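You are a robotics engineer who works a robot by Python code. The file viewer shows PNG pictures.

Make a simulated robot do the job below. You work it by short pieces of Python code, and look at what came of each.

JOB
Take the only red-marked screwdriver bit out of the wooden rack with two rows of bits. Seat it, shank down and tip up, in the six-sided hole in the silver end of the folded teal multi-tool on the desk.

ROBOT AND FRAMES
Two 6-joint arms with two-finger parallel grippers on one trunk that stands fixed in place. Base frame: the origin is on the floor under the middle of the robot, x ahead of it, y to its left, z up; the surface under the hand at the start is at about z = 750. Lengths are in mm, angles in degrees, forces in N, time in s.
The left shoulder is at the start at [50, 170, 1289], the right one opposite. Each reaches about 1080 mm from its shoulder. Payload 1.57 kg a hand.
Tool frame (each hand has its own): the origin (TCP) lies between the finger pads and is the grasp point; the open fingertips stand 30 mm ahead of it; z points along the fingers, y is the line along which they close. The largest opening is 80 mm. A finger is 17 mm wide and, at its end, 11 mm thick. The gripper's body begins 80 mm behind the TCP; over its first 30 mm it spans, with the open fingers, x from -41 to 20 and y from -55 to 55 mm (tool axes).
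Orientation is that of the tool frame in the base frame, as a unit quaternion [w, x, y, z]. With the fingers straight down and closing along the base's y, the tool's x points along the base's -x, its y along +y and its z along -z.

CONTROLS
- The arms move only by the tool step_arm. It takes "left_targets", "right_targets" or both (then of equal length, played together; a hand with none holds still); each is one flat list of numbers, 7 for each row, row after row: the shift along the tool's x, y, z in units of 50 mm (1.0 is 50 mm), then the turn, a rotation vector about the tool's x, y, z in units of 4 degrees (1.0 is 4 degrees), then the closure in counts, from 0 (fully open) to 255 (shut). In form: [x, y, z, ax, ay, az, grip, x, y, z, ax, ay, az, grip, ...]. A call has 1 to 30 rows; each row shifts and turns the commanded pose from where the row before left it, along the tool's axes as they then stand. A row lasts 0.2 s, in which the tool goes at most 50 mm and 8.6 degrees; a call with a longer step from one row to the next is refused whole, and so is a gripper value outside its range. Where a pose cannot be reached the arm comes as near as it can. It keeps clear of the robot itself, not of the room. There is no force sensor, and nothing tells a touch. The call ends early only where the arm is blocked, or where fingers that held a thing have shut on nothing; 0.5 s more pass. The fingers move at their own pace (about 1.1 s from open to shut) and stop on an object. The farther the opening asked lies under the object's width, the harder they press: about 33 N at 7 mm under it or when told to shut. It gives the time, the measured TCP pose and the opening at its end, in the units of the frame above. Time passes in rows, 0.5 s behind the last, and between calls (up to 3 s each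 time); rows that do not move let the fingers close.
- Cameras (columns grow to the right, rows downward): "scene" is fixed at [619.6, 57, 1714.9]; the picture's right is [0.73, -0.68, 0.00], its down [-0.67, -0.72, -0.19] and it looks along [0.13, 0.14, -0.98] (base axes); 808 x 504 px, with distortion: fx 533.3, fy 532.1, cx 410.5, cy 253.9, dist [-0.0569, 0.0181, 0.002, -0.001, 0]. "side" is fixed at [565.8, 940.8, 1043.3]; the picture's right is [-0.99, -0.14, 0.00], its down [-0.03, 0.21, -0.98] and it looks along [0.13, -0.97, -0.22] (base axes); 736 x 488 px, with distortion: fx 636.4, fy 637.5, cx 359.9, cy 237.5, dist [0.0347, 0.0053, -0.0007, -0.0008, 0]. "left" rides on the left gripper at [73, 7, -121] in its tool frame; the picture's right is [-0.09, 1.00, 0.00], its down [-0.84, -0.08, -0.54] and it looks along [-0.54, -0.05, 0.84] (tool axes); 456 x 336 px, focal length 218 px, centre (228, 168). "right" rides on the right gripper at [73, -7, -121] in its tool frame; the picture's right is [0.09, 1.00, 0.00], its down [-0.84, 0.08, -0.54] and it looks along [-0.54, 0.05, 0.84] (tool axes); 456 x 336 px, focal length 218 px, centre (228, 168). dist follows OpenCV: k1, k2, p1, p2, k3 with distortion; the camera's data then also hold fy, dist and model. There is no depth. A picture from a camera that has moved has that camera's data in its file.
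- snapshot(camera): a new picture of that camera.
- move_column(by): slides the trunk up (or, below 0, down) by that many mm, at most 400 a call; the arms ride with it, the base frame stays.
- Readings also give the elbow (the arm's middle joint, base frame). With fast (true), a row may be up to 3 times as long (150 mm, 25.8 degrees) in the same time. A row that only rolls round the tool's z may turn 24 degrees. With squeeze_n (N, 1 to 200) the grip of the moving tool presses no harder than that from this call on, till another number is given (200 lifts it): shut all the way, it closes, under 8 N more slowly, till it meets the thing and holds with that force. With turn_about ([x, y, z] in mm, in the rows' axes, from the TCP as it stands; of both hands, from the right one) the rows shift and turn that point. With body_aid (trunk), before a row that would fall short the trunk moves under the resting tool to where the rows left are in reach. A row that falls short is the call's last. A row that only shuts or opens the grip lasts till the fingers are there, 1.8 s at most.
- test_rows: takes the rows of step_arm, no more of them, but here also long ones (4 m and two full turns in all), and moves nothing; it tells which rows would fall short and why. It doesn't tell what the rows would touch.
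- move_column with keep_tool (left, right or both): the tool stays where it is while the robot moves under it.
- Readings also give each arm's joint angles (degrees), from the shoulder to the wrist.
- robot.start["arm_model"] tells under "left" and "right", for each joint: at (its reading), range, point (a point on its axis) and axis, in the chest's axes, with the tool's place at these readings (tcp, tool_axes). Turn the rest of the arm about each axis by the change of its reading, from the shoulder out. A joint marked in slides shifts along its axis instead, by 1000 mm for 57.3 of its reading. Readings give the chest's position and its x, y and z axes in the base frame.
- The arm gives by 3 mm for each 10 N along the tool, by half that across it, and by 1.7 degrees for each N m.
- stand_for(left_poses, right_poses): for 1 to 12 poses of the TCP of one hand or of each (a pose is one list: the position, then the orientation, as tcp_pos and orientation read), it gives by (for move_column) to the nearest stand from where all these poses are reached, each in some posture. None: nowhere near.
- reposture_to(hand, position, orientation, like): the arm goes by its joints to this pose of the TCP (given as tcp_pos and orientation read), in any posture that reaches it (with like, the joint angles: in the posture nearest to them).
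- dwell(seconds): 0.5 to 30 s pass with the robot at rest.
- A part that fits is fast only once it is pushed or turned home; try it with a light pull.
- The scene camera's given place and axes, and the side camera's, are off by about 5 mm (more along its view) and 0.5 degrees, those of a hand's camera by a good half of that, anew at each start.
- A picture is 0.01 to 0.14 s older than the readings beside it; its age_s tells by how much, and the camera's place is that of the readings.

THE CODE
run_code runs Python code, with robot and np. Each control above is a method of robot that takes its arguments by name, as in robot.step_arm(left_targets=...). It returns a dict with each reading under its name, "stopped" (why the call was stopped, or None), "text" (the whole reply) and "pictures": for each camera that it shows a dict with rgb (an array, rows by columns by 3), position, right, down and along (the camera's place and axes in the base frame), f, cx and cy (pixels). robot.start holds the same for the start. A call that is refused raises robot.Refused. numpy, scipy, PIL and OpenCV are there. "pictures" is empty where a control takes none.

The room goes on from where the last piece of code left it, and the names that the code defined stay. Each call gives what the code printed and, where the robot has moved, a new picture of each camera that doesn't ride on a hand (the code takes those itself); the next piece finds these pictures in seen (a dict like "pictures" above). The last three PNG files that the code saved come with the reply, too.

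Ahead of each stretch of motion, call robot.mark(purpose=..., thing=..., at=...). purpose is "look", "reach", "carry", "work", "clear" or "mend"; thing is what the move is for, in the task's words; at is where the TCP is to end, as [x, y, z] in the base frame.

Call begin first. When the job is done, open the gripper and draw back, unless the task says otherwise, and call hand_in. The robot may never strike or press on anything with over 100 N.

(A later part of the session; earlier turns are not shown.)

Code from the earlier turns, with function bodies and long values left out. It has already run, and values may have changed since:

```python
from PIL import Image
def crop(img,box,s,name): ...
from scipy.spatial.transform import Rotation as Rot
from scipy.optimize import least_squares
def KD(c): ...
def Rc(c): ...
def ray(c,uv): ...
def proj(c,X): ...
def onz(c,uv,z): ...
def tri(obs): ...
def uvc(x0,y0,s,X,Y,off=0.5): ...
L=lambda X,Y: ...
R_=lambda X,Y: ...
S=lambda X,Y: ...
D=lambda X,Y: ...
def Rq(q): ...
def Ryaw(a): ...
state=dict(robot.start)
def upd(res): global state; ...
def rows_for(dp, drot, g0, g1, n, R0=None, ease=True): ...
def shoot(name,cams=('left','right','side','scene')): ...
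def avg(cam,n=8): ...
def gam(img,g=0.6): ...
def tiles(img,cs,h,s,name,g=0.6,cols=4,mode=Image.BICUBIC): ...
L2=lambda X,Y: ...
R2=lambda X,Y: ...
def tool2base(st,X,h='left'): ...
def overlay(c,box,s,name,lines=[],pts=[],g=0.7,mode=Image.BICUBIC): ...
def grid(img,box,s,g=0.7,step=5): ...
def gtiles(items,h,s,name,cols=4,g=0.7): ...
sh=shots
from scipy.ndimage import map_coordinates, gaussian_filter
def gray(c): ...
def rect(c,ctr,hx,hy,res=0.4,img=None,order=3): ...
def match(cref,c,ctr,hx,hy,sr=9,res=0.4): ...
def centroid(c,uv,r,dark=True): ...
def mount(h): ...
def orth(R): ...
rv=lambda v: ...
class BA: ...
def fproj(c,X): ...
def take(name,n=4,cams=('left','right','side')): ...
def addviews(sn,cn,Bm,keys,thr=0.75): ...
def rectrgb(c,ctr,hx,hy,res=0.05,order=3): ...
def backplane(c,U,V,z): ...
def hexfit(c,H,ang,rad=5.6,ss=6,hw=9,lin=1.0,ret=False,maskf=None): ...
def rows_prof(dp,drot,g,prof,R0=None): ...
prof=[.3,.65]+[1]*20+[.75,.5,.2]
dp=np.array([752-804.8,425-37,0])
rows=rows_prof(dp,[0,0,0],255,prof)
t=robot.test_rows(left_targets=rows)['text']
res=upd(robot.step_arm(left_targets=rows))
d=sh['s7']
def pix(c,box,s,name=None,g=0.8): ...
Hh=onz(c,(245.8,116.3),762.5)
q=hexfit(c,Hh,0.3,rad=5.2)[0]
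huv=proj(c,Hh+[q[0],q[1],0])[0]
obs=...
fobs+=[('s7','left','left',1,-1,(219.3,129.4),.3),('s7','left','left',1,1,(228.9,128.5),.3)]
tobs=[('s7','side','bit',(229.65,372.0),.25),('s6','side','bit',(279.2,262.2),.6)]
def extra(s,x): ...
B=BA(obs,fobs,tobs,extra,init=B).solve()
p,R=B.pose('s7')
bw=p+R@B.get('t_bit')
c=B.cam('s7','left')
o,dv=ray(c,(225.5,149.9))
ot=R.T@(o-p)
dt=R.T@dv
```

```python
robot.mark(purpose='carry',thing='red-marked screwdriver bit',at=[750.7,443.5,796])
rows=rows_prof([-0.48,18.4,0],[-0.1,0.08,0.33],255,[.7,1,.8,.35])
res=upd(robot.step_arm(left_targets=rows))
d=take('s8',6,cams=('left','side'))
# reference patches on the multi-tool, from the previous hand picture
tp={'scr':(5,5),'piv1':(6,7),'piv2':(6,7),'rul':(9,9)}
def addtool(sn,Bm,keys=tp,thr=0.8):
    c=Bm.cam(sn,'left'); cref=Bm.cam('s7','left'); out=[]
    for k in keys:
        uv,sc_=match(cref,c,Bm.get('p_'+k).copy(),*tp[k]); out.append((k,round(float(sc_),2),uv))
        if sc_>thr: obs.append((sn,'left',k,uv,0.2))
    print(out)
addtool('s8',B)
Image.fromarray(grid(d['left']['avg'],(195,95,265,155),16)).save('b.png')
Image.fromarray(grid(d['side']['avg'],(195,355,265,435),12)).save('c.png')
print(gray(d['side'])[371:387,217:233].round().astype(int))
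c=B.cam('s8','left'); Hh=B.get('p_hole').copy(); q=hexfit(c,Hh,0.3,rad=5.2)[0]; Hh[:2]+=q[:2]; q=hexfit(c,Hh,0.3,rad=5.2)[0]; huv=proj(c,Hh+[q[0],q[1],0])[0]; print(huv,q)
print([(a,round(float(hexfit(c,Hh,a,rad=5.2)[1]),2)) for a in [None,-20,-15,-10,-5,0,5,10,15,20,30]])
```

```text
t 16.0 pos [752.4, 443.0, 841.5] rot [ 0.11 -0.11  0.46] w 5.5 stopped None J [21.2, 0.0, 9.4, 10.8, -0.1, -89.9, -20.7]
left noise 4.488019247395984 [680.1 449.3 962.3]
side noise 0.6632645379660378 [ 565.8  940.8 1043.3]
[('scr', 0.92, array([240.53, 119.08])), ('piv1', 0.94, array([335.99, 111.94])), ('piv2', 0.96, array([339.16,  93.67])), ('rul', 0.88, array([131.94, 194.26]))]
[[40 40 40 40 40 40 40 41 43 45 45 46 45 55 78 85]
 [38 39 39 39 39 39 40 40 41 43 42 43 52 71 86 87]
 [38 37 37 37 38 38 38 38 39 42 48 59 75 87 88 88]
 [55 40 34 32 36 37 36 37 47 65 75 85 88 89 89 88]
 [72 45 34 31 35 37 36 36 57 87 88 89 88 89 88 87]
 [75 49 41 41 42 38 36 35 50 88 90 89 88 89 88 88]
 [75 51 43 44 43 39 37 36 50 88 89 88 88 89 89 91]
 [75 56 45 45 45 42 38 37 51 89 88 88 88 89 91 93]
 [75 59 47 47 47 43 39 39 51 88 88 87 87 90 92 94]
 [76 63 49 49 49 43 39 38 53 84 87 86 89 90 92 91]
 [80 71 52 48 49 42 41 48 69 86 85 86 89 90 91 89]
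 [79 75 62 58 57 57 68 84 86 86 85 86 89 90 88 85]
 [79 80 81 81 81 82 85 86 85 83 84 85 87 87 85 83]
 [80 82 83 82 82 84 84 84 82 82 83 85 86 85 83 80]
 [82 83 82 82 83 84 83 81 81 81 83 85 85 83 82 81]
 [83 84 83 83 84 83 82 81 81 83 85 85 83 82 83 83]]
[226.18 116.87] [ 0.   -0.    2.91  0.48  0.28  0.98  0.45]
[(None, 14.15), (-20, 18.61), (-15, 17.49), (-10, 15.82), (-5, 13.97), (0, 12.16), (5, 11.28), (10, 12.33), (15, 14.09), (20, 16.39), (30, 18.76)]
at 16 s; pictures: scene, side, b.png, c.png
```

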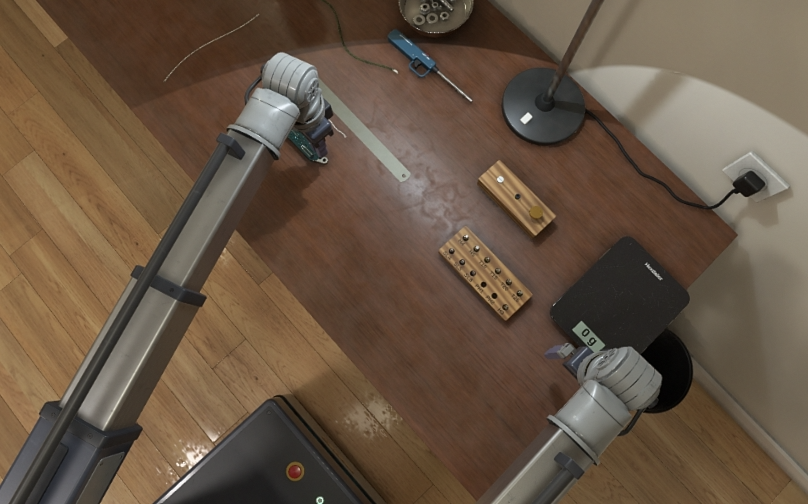

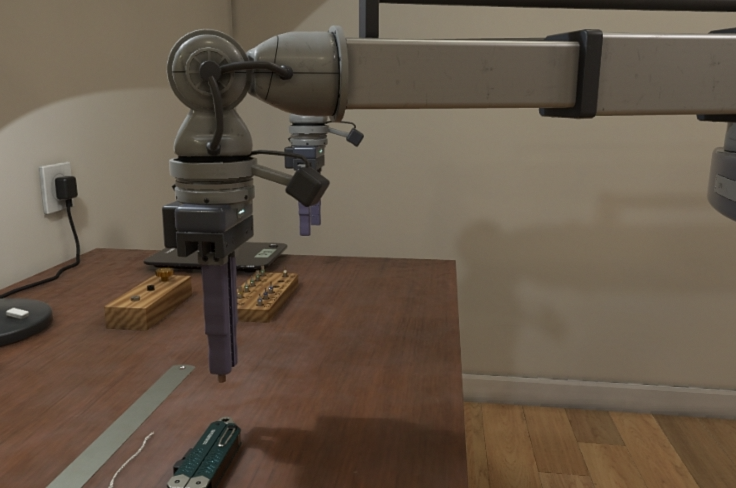

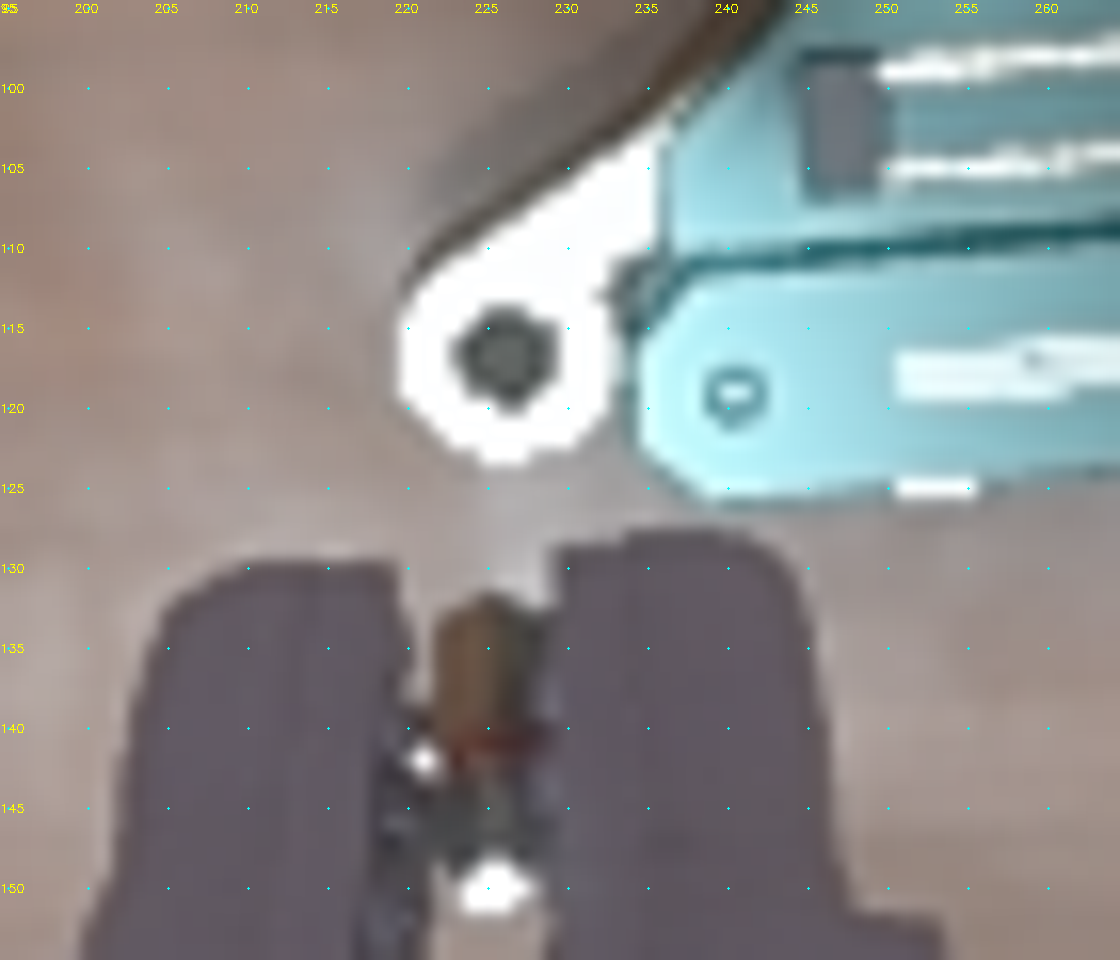

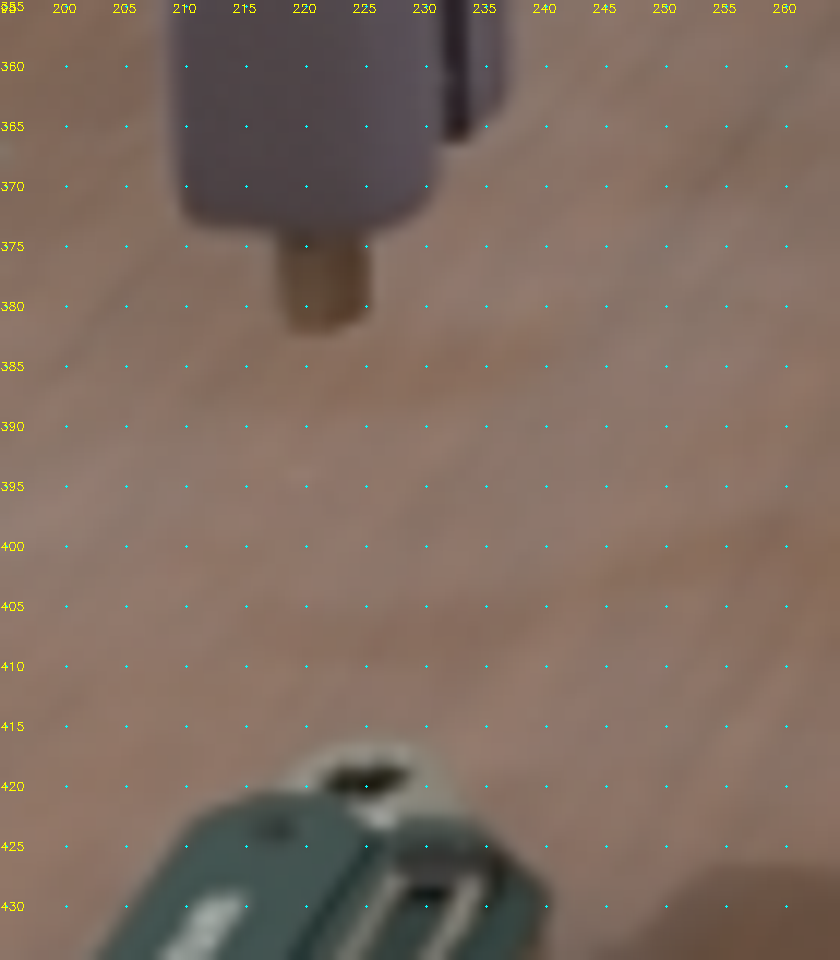

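```python
obs+=[('s8','left','hole',tuple(huv),.15)]
tobs+=[('s8','side','bit',(221.68,380.9),.25)]
B=BA(obs,fobs,tobs,extra,init=B).solve(); B.show([('s7','left'),('s8','left'),'p_hole','t_bit'])
def rep(sn):
    p,R=B.pose(sn); bw=p+R@B.get('t_bit'); print(sn,'bit',bw,'to hole',B.get('p_hole')-bw); return B.get('p_hole')-bw
e=rep('s8')
assert -39<e[2]<-36
res=upd(robot.move_column(by=-33))
d=take('s9',6,cams=('left','side'))
addtool('s9',B,['piv1','piv2','rul'])
Image.fromarray(grid(d['left']['avg'],(195,100,265,160),16)).save('b.png')
Image.fromarray(grid(d['side']['avg'],(200,390,250,435),20)).save('c.png')
print(gray(d['side'])[404:424,217:233].round().astype(int))
print(gray(d['left'])[124:140,217:232].round().astype(int))
```

```text
cost 90.17634755565632 538 166
T s7 side bit [-0.02  0.04]
T s6 side bit [ 0.54 -0.28]
T s8 side bit [-0.19 -0.06]
p_hole [753.27 443.63 762.17] [0.49 0.42 0.86]
t_bit [-2.28  0.08 42.12] [0.32 0.2  0.79]
('s7', 'left') [751.3  425.05 841.34] [ 0.17 -0.1  -0.03] [0.36 0.37 0.38 0.08 0.08 0.07]
('s8', 'left') [752.58 443.16 841.18] [ 0.14 -0.06  0.43] [0.38 0.38 0.38 0.08 0.08 0.07]
s8 bit [754.9  443.36 799.06] to hole [ -1.63   0.27 -36.89]
t 17.1 pos [752.1, 443.0, 806.6] rot [ 0.23 -0.11  0.46] w 5.5 stopped None J [21.3, 0.0, 9.4, 10.8, -0.1, -89.9, -20.8]
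left noise 4.051989524643237 [678.4 448.7 928.4]
side noise 0.6632985962191428 [ 565.8  940.8 1043.3]
[('piv1', 0.94, array([353.38, 126.28])), ('piv2', 0.97, array([358.01, 105.74])), ('rul', 0.93, array([120.69, 213.65]))]
[[40 40 39 40 40 40 41 41 42 44 46 46 47 49 50 55]
 [39 39 39 39 39 39 40 40 41 42 45 45 46 48 49 55]
 [37 37 37 38 38 38 38 39 39 40 43 44 45 46 47 59]
 [37 37 37 37 37 37 38 38 39 40 42 43 42 43 49 70]
 [36 35 35 35 36 37 37 37 38 37 39 40 43 54 68 80]
 [56 51 42 33 31 32 34 35 34 34 38 43 62 78 83 83]
 [86 83 71 43 29 29 30 33 34 37 66 78 84 86 84 83]
 [92 92 82 51 30 29 30 32 32 38 74 89 89 87 84 83]
 [90 90 80 52 31 30 30 31 32 36 70 88 87 86 84 84]
 [89 87 77 48 30 30 31 33 32 36 70 88 87 85 85 85]
 [89 87 78 46 31 32 32 35 33 36 70 88 86 86 86 87]
 [87 88 83 50 30 30 31 35 34 41 71 86 86 87 88 90]
 [88 89 84 59 39 38 37 42 52 72 82 85 84 88 90 93]
 [87 88 87 82 81 82 75 78 88 81 75 70 73 78 85 93]
 [86 85 87 92 94 93 71 76 74 57 42 40 66 72 76 88]
 [86 85 90 97 78 55 26 25 23 14  8 22 59 72 73 83]
 [81 83 89 95 67 28  9 12  6  8 25 47 70 74 73 78]
 [49 49 49 48 41 38 32 36 31 43 71 78 76 75 73 74]
 [41 40 40 37 36 38 39 55 64 70 78 75 70 69 67 67]
 [34 30 37 42 38 38 37 39 48 61 64 47 40 40 40 44]]
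[[131 131 109  48  30  35  64  91  97  97  95  92  87  92  97]
 [132 130  73  33  41  58  98 122 118  97  95  95  89  88  95]
 [130 131  54  47  96  96 115 123 120  99  98  98  90  87  93]
 [123 116  60  97 119 103 117 123  99  79  97  99  92  87  90]
 [117 113 101 145 144 113 108  79  36  23  44  72  91  87  85]
 [110 106 134 179 182 156  65  17   4   5   6  21  46  60  61]
 [ 60  56 105 189 184  82  14  10   7   8   6  15  41  60  59]
 [ 57  55 133 255 246  91  12  36  39  36  32  27  45  62  60]
 [ 62  49 108 255 255 109  22  32  49  78  63  46  47  61  61]
 [ 62  52  99 254 255 127  35  34  35  70  69  71  55  61  61]
 [ 62  57  65 188 255 108  27  36  32  68  66  68  54  60  60]
 [ 62  60  36 116 255 107  28  39  33  69  67  65  54  60  60]
 [ 62  61  33 106 254 106  32  39  35  68  65  61  51  60  61]
 [ 61  60  37  65 124  51  37  41  35  66  63  62  60  60  60]
 [ 61  59  49  64  78  44  42  42  38  65  61  68  70  60  59]
 [ 61  58  54  46  43  43  45  44  45  64  61  69  72  61  59]]
at 17 s; pictures: scene, side, b.png, c.png
```

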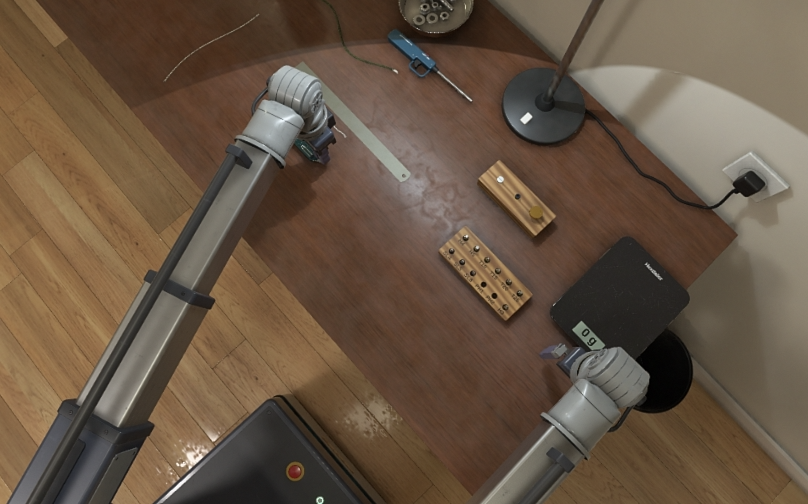

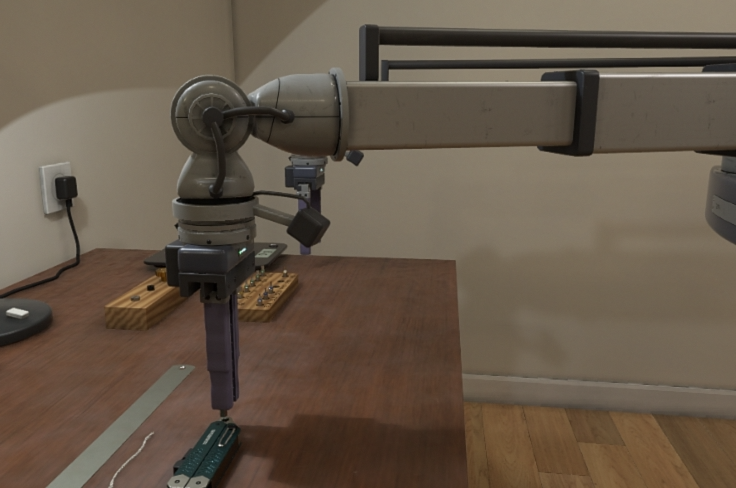

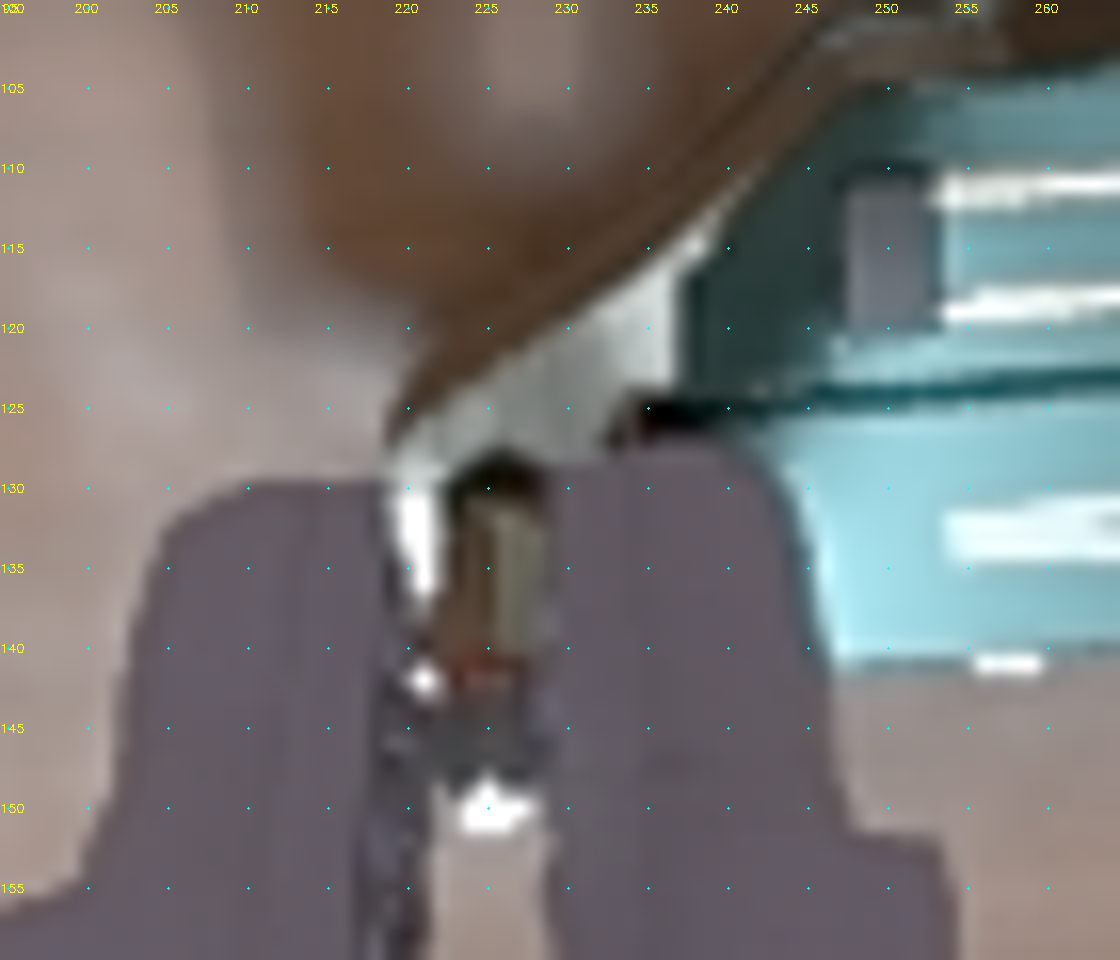

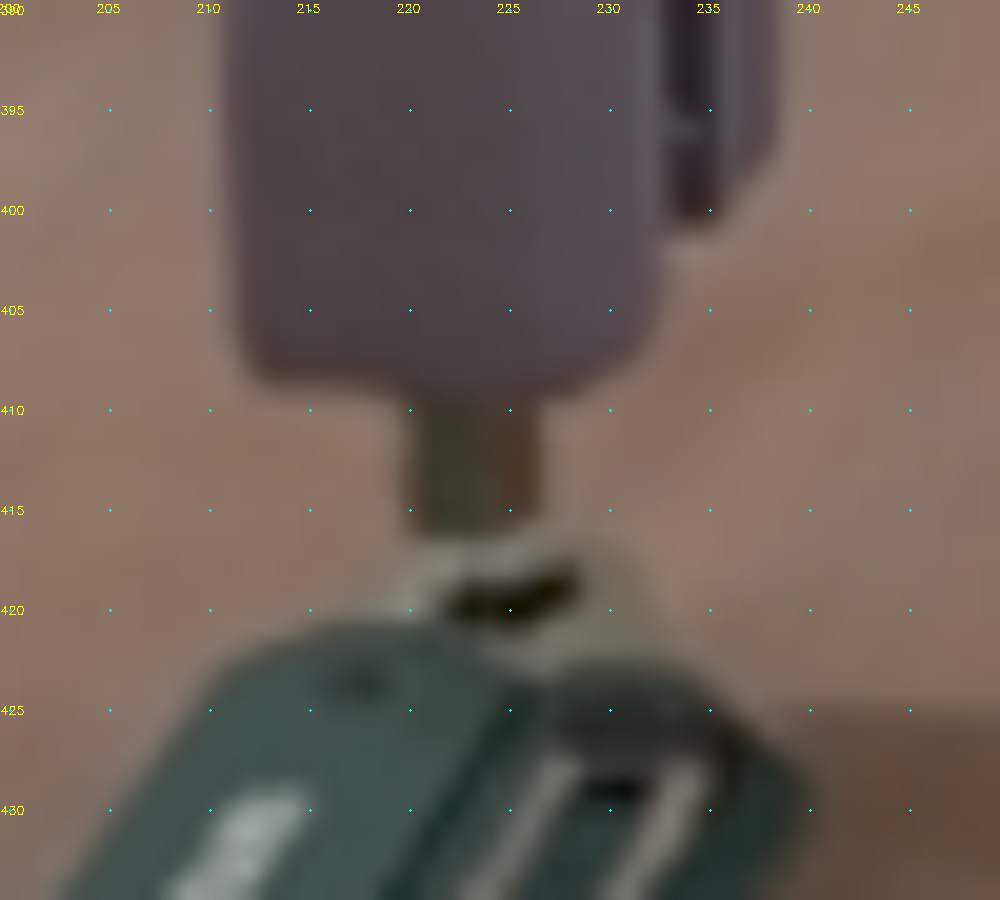

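```python
tobs+=[('s9','side','bit',(223.27,415.0),.2)]
vobs={'s9':(225.85,127.6)}
def extra(s,x):
    b=s.get('t_bit',x); p,R=s.pose('s7','left',x); c=s.cam('s7','left',x)
    r=list((fproj(c,p+R@(b+[3.5,0,0]))-[225.35,131.0])/.3)+[b[1]/.3,(b[0]+2.3)/.6]
    for sn,uv in vobs.items(): r+=list((fproj(s.cam(sn,'left',x),s.get('p_hole',x)+[-3.75,0,0])-uv)/[.2,.35])
    return r
B=BA(obs,fobs,tobs,extra,init=B).solve(); B.show([('s8','left'),('s9','left'),'p_hole','t_bit']); print(np.array(extra(B,B.x)))
rep('s8'); e=rep('s9')
hexp=lambda r,a=0:np.array([[r*np.cos(t),r*np.sin(t),0] for t in np.radians(np.arange(0,361,60)+a)])
def show(sn):
    p,R=B.pose(sn); b=B.get('t_bit'); Ls=[(B.get('p_hole')+hexp(3.75),(0,255,0)),(p+(b+hexp(3.67))@R.T,(255,0,0)),(p+(b+[0,0,-15]+hexp(3.67))@R.T,(255,160,0))]
    overlay(B.cam(sn,'left'),(205,112,250,157),22,'a.png',Ls); overlay(B.cam(sn,'side'),(202,395,247,435),22,'b.png',Ls)
show('s9')
```

```text
cost 98.557256183335 560 172
T s7 side bit [-0.02  0.04]
T s6 side bit [ 0.56 -0.28]
T s8 side bit [-0.17 -0.07]
T s9 side bit [0.06 0.04]
p_hole [753.18 443.66 761.83] [0.45 0.35 0.85]
t_bit [-2.24  0.05 42.18] [0.31 0.2  0.77]
('s8', 'left') [752.46 443.17 840.87] [ 0.12 -0.05  0.42] [0.32 0.32 0.36 0.07 0.08 0.06]
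('s9', 'left') [752.16 443.06 808.  ] [ 0.21 -0.1   0.48] [0.33 0.33 0.37 0.08 0.08 0.06]
[-0.22 -0.04  0.16  0.09 -0.85 -1.43]
s8 bit [754.74 443.33 798.69] to hole [ -1.57   0.33 -36.87]
s9 bit [754.48 443.28 765.83] to hole [-1.3   0.38 -4.  ]
at 17 s; pictures: a.png, b.png
```

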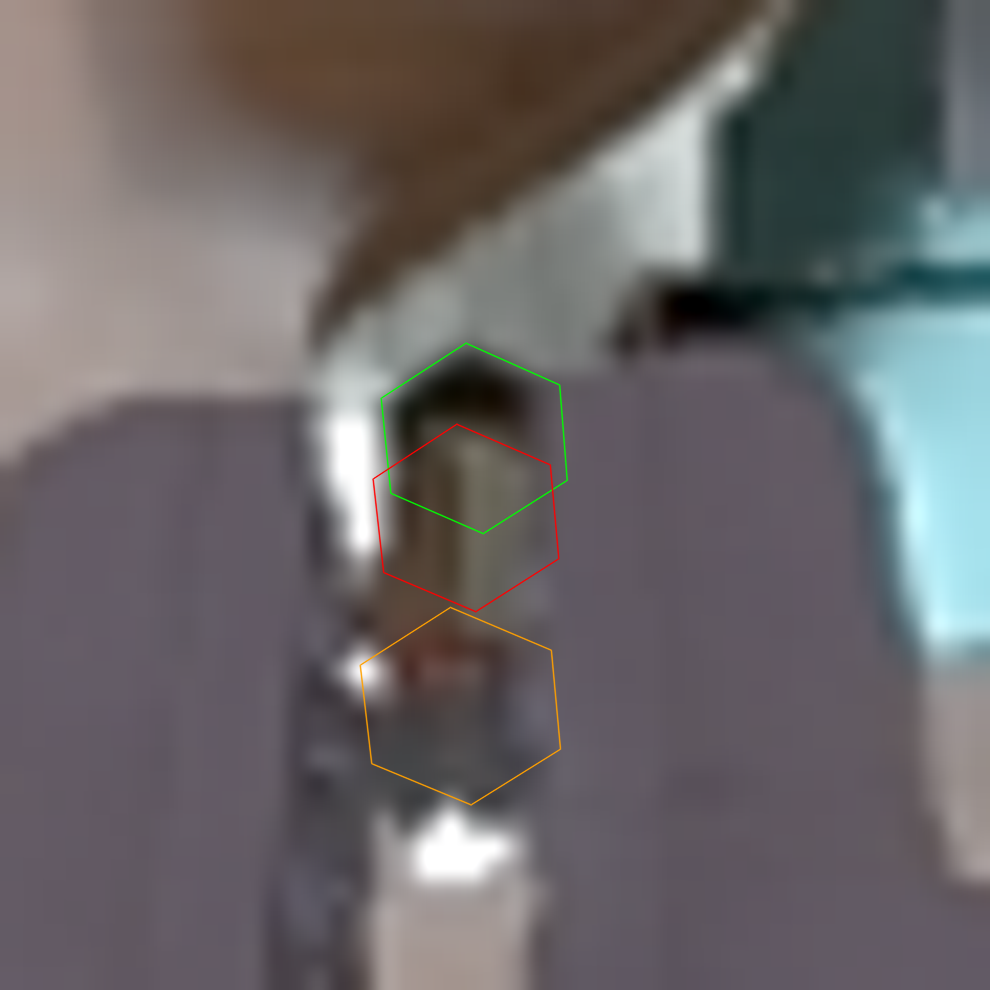

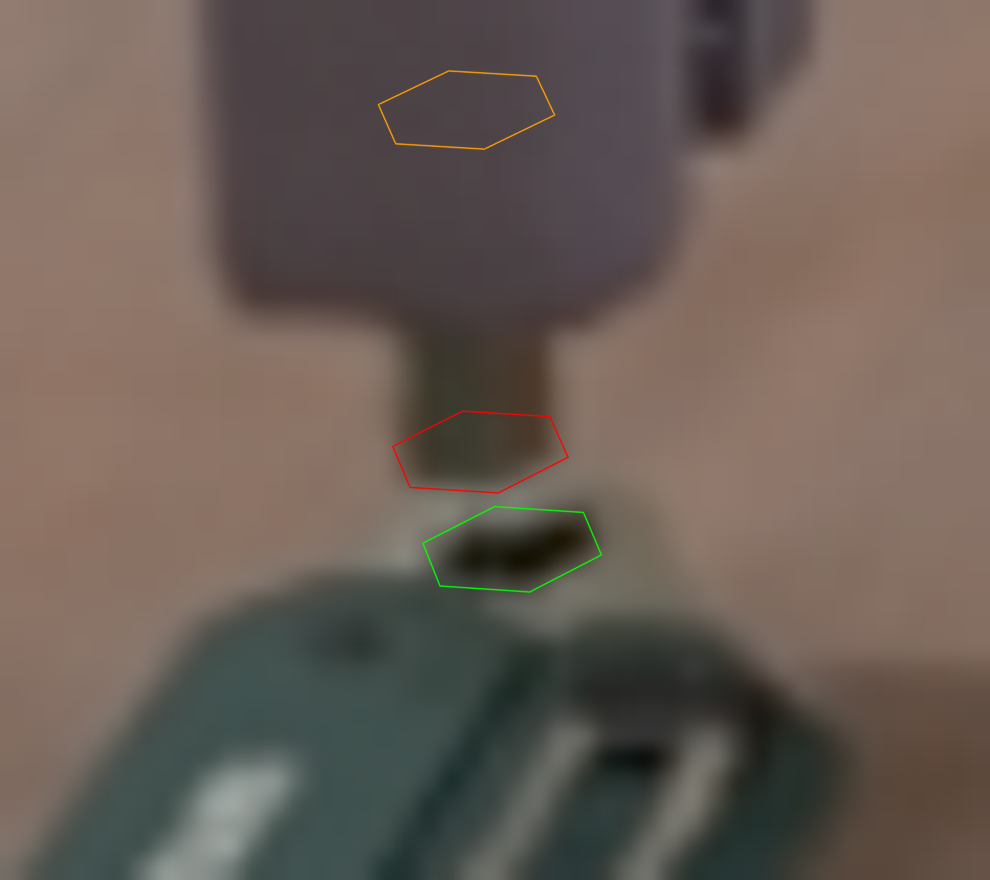

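```python
def shift2(cA,cB,box,guess=(0,0)):
    A=gaussian_filter(gray(cA),.7); Bq=gaussian_filter(gray(cB),.7)
    U,V=np.meshgrid(np.arange(box[0],box[2]),np.arange(box[1],box[3])); T=A[V,U].ravel()
    f=lambda q:q[2]*map_coordinates(Bq[box[1]-30:box[3]+30,box[0]-30:box[2]+30],[V.ravel()-box[1]+30+q[1],U.ravel()-box[0]+30+q[0]],order=3)+q[3]-T
    r=least_squares(f,[guess[0],guess[1],1,0],loss='soft_l1',f_scale=3,diff_step=None); return r.x[:2]
res=upd(robot.step_arm(left_targets=rows_prof([-1.35,0.38,0],[0,0,0],255,[1,1])))
d=take('s10',6,cams=('left','side'))
addtool('s10',B,['piv1','piv2','rul'])
ds=shift2(sh['s9']['side'],d['side'],(204,365,244,414)); print('side shift',ds,'tool',shift2(sh['s9']['side'],d['side'],(175,430,240,457)))
dl=shift2(sh['s9']['left'],d['left'],(245,102,290,127)); print('hand shift',dl)
tobs+=[('s10','side','bit',tuple(np.array([223.27,415.0])+ds),.2)]; vobs['s10']=tuple(np.array(vobs['s9'])+dl)
B=BA(obs,fobs,tobs,extra,init=B).solve(); B.show([('s9','left'),('s10','left')]); rep('s9'); e=rep('s10'); show('s10')
```

```text
t 17.6 pos [750.3, 443.2, 805.9] rot [ 0.23 -0.11  0.46] w 5.5 stopped None J [21.3, 0.0, 9.4, 10.8, -0.1, -89.9, -20.8]
left noise 2.2133016959728606 [678.8 448.1 928.6]
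side noise 0.6634391617956923 [ 565.8  940.8 1043.3]
[('piv1', 0.96, array([352.96, 127.16])), ('piv2', 0.94, array([357.47, 106.81])), ('rul', 0.86, array([121.01, 214.15]))]
side shift [0.79 0.18] tool [-0.    0.01]
hand shift [-0.47  0.98]
cost 110.36346979022761 582 178
T s7 side bit [-0.04  0.01]
T s6 side bit [ 0.56 -0.33]
T s8 side bit [-0.19 -0.07]
T s9 side bit [0.05 0.05]
T s10 side bit [0.05 0.02]
('s9', 'left') [752.11 442.98 807.75] [ 0.22 -0.09  0.48] [0.31 0.3  0.34 0.07 0.08 0.06]
('s10', 'left') [751.3  443.2  807.77] [ 0.22 -0.09  0.44] [0.31 0.3  0.34 0.07 0.08 0.06]
s9 bit [754.41 443.21 765.64] to hole [-1.28  0.35 -3.99]
s10 bit [753.6  443.42 765.65] to hole [-0.47  0.13 -4.01]
at 18 s; pictures: scene, side, a.png, b.png
```

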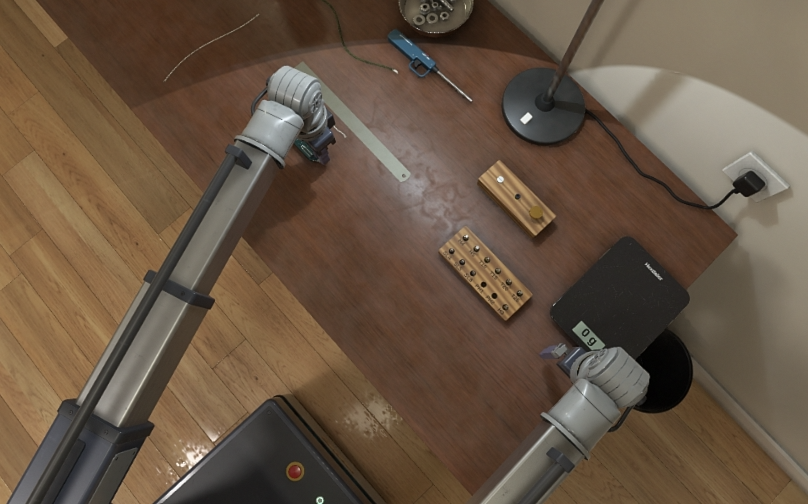

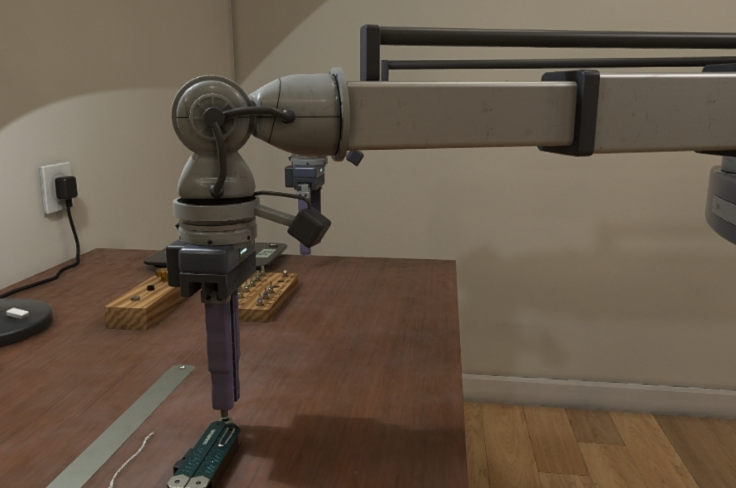

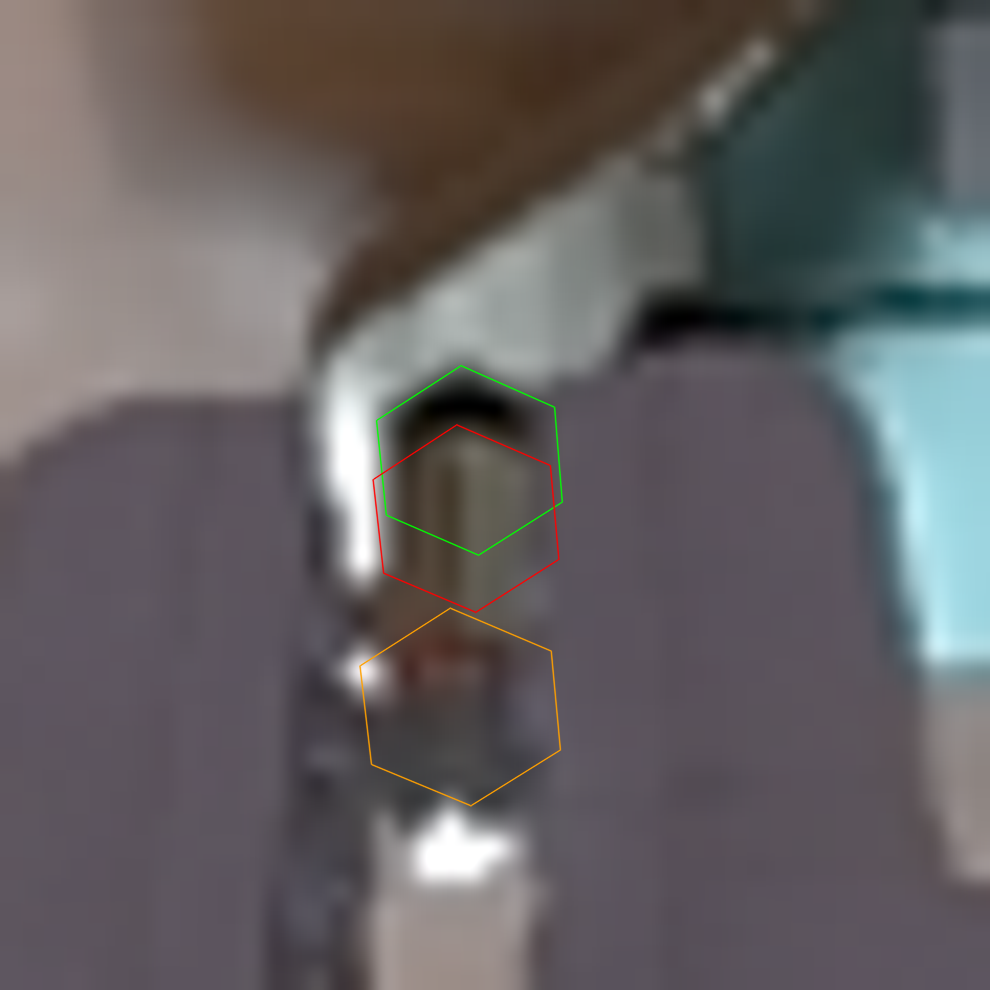

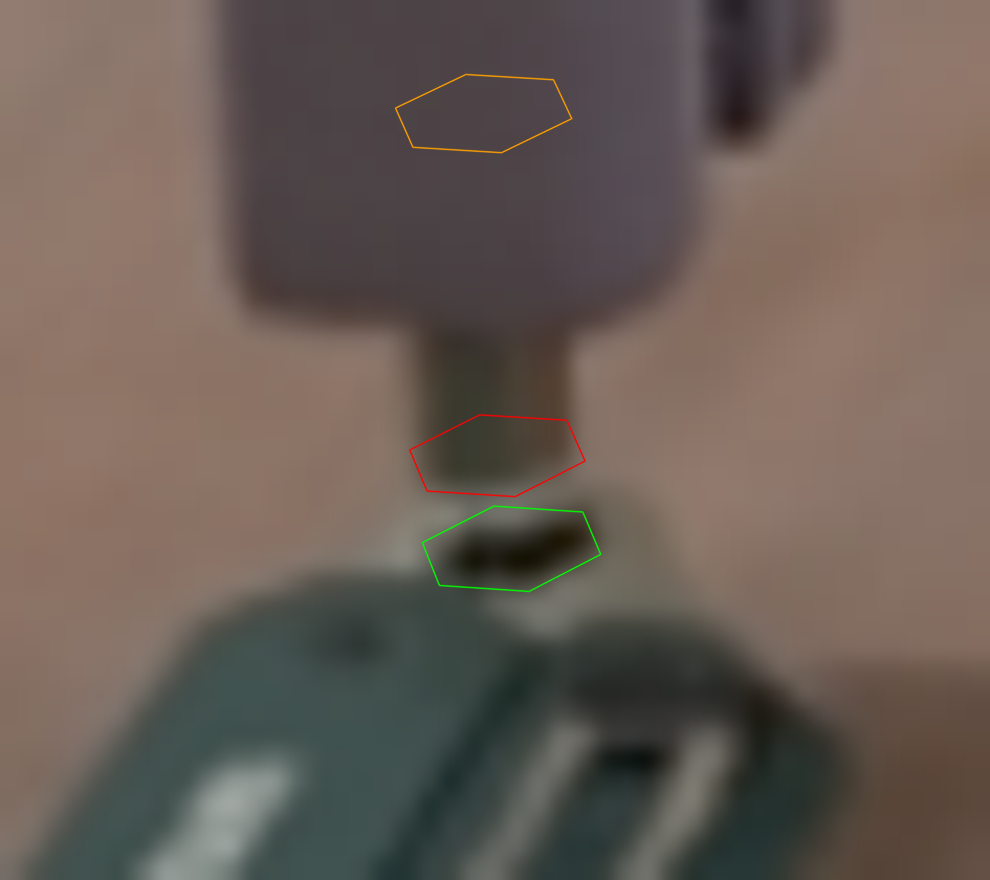

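```python
res=upd(robot.step_arm(left_targets=rows_prof([-0.55,0.14,0],[0,0,0],255,[1])))
d=take('s11',6,cams=('left','side'))
addtool('s11',B,['piv1','piv2','rul'])
ds=shift2(sh['s9']['side'],d['side'],(204,365,244,414),(1.3,.3)); print('side shift',ds,'tool',shift2(sh['s9']['side'],d['side'],(175,430,240,457)))
dl=shift2(sh['s9']['left'],d['left'],(245,102,290,127),(-.6,1.4)); print('hand shift',dl)
tobs+=[('s11','side','bit',tuple(np.array([223.27,415.0])+ds),.2)]; vobs['s11']=tuple(np.array(vobs['s9'])+dl)
B=BA(obs,fobs,tobs,extra,init=B).solve(); B.show([('s10','left'),('s11','left')]); rep('s10'); e=rep('s11'); show('s11')
```

```text
t 18.3 pos [750.2, 445.2, 809.3] rot [ 0.23 -0.11  0.46] w 5.5 stopped None J [21.4, 0.0, 9.3, 10.7, -0.1, -89.9, -20.9]
left noise 1.510273853040138 [677.3 449.6 929.5]
side noise 0.6631520143034048 [ 565.8  940.8 1043.3]
[('piv1', 0.96, array([351.85, 129.2 ])), ('piv2', 0.95, array([356.34, 108.96])), ('rul', 0.81, array([121.04, 215.16]))]
side shift [2.25 0.52] tool [-0.01  0.01]
hand shift [-1.04  3.07]
cost 122.18780045013492 604 184
T s7 side bit [-0.05 -0.  ]
T s6 side bit [ 0.56 -0.33]
T s8 side bit [-0.21 -0.08]
T s9 side bit [0.04 0.04]
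T s10 side bit [0.04 0.02]
T s11 side bit [0.04 0.03]
('s10', 'left') [751.41 443.33 807.99] [ 0.23 -0.09  0.45] [0.28 0.28 0.32 0.07 0.08 0.06]
('s11', 'left') [749.9  443.91 808.05] [ 0.18 -0.06  0.46] [0.28 0.29 0.32 0.07 0.08 0.06]
s10 bit [753.73 443.57 765.89] to hole [-0.44  0.1  -4.01]
s11 bit [752.19 444.1  765.95] to hole [ 1.1  -0.43 -4.07]
at 18 s; pictures: scene, side, a.png, b.png
```

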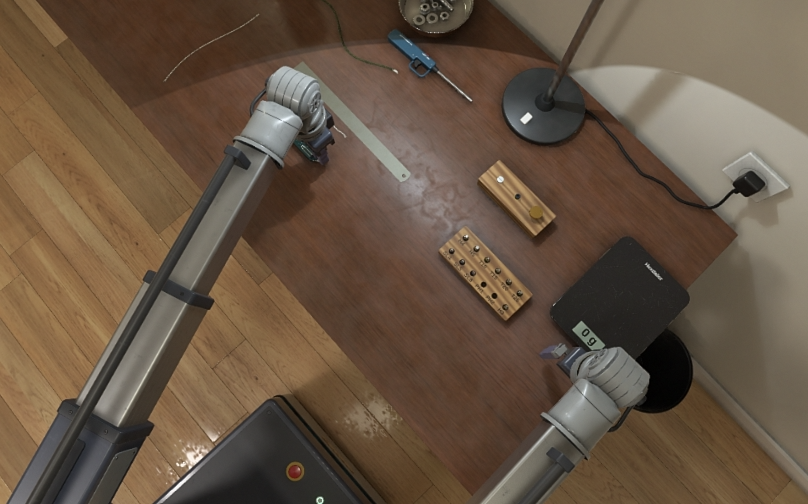

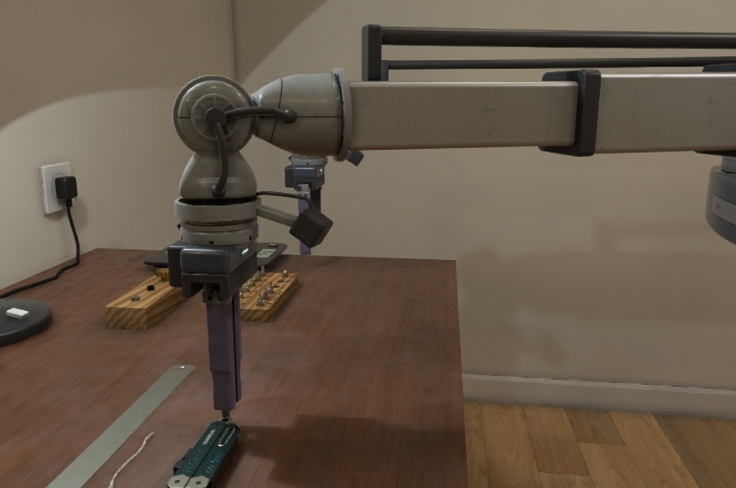

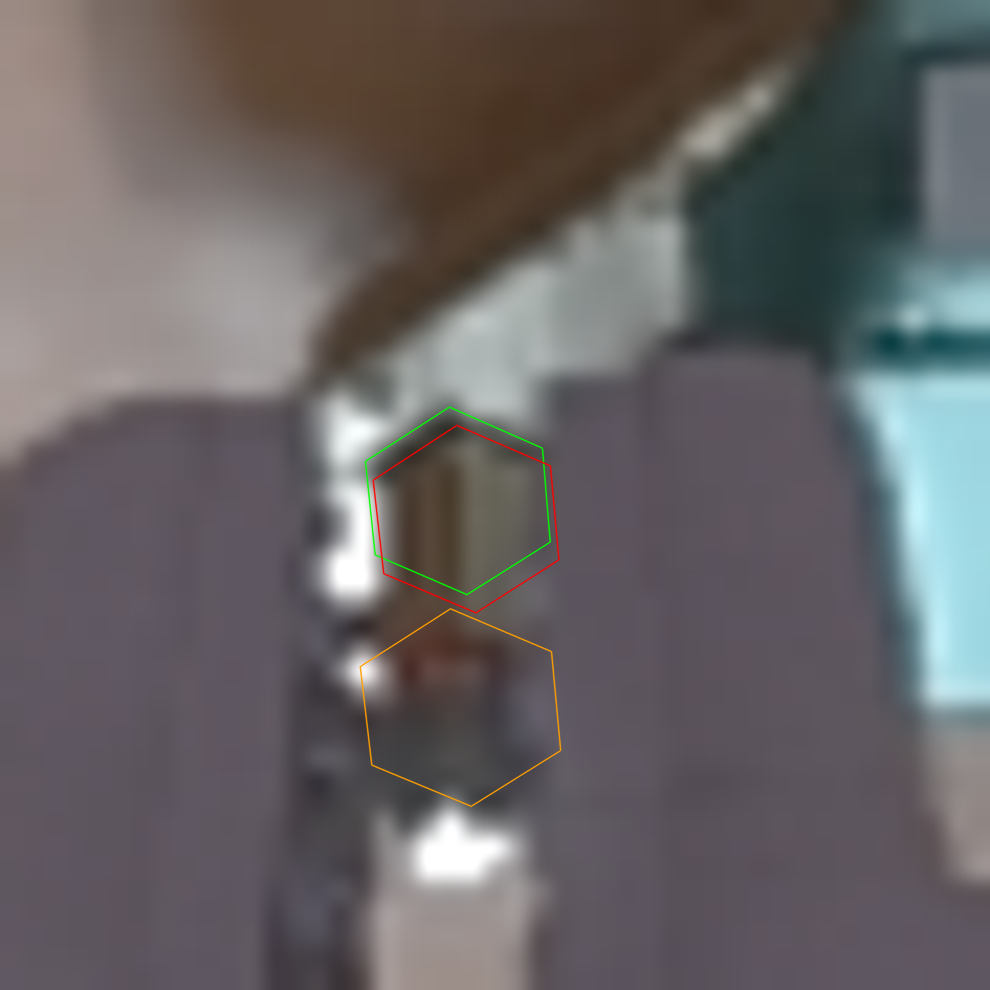

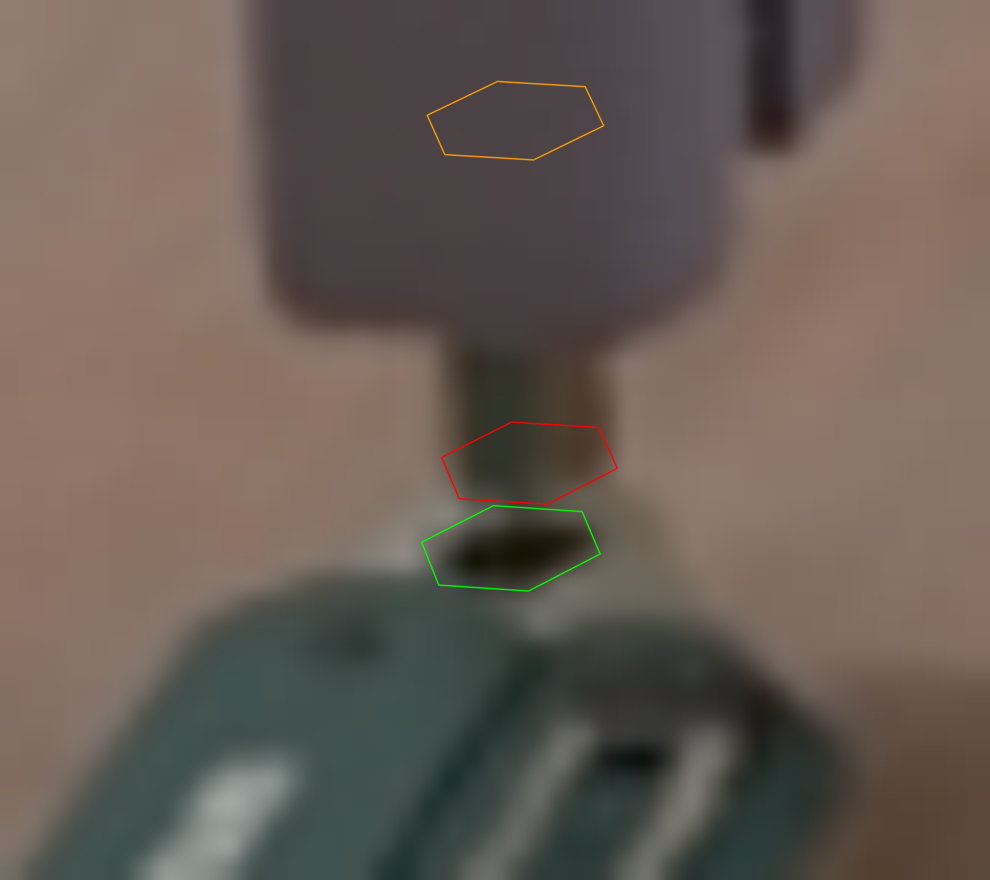

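```python
def meas(sn,g1=(1.3,.3),g2=(-.6,1.4),ba=True):
    global B,tobs
    d=take(sn,5,cams=('left','side'))
    ds=shift2(sh['s9']['side'],d['side'],(204,365,244,414),g1); print('side shift',ds,'tool',shift2(sh['s9']['side'],d['side'],(175,430,240,457)))
    dl=shift2(sh['s9']['left'],d['left'],(245,102,290,127),g2); print('hand shift',dl)
    if ba:
        addtool(sn,B,['piv1','piv2','rul'])
        tobs+=[(sn,'side','bit',tuple(np.array([223.27,415.0])+ds),.2)]; vobs[sn]=tuple(np.array(vobs['s9'])+dl)
        B=BA(obs,fobs,tobs,extra,init=B).solve(); B.show([(sn,'left')]); e=rep(sn); show(sn); return e
res=upd(robot.dwell(seconds=0.5))
meas('s12',(2.2,.5),(-1,3),ba=False)
```

```text
t 18.8 pos [750.1, 445.3, 809.3] rot [ 0.23 -0.11  0.46] w 5.5 stopped None J [21.4, 0.0, 9.3, 10.7, -0.1, -89.9, -20.9]
left noise 1.9838908453521698 [677.3 449.7 929.5]
side noise 0.6396583375733627 [ 565.8  940.8 1043.3]
side shift [2.48 0.58] tool [-0.    0.01]
hand shift [-1.14  3.33]
at 19 s; pictures: scene, side
```

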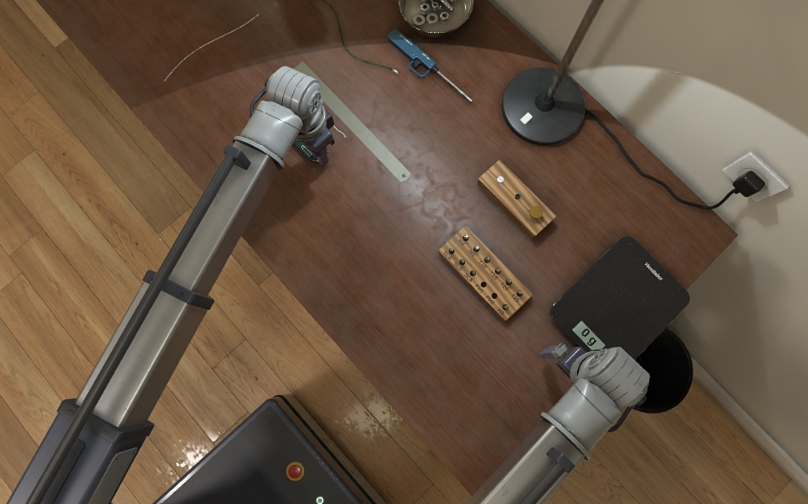

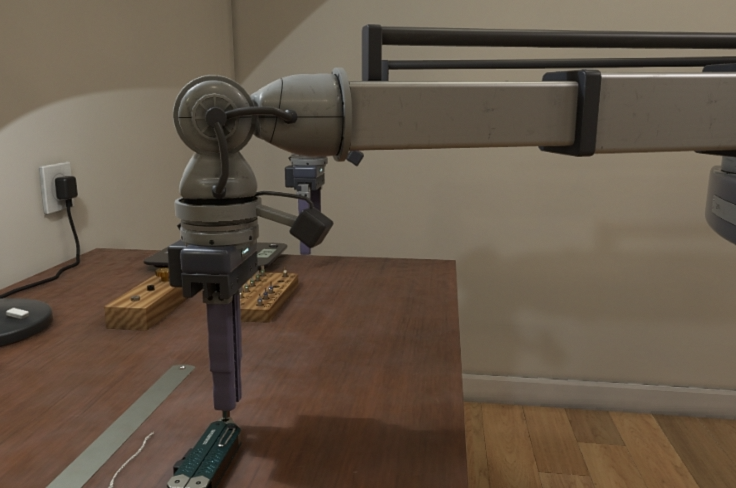

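```python
Z=[0,0,0,0,0,0,255]
res=upd(robot.step_arm(left_targets=rows_prof([1.22,-0.46,0],[0,0,0],255,[1])+Z*5))
e=meas('s13')
```

```text
t 20.0 pos [749.7, 443.9, 808.4] rot [ 0.23 -0.11  0.46] w 5.5 stopped None J [21.3, 0.0, 9.3, 10.7, -0.1, -89.9, -20.8]
left noise 1.6536540078544844 [678.1 449.1 928.9]
side noise 0.640438340350285 [ 565.8  940.8 1043.3]
side shift [ 2.11 -0.07] tool [-0.01  0.01]
hand shift [0.12 2.32]
[('piv1', 0.96, array([353.31, 128.46])), ('piv2', 0.94, array([357.96, 108.05])), ('rul', 0.87, array([121.73, 214.73]))]
cost 130.08626023112302 626 190
T s7 side bit [-0.06 -0.02]
T s6 side bit [ 0.56 -0.34]
T s8 side bit [-0.2  -0.11]
T s9 side bit [0.05 0.03]
T s10 side bit [0.05 0.01]
T s11 side bit [0.06 0.01]
T s13 side bit [-0.03  0.06]
('s13', 'left') [750.42 443.1  808.05] [ 0.13 -0.05  0.45] [0.27 0.27 0.28 0.07 0.08 0.06]
s13 bit [752.72 443.26 765.95] to hole [ 0.61  0.51 -4.05]
at 20 s; pictures: scene, side, a.png, b.png
```

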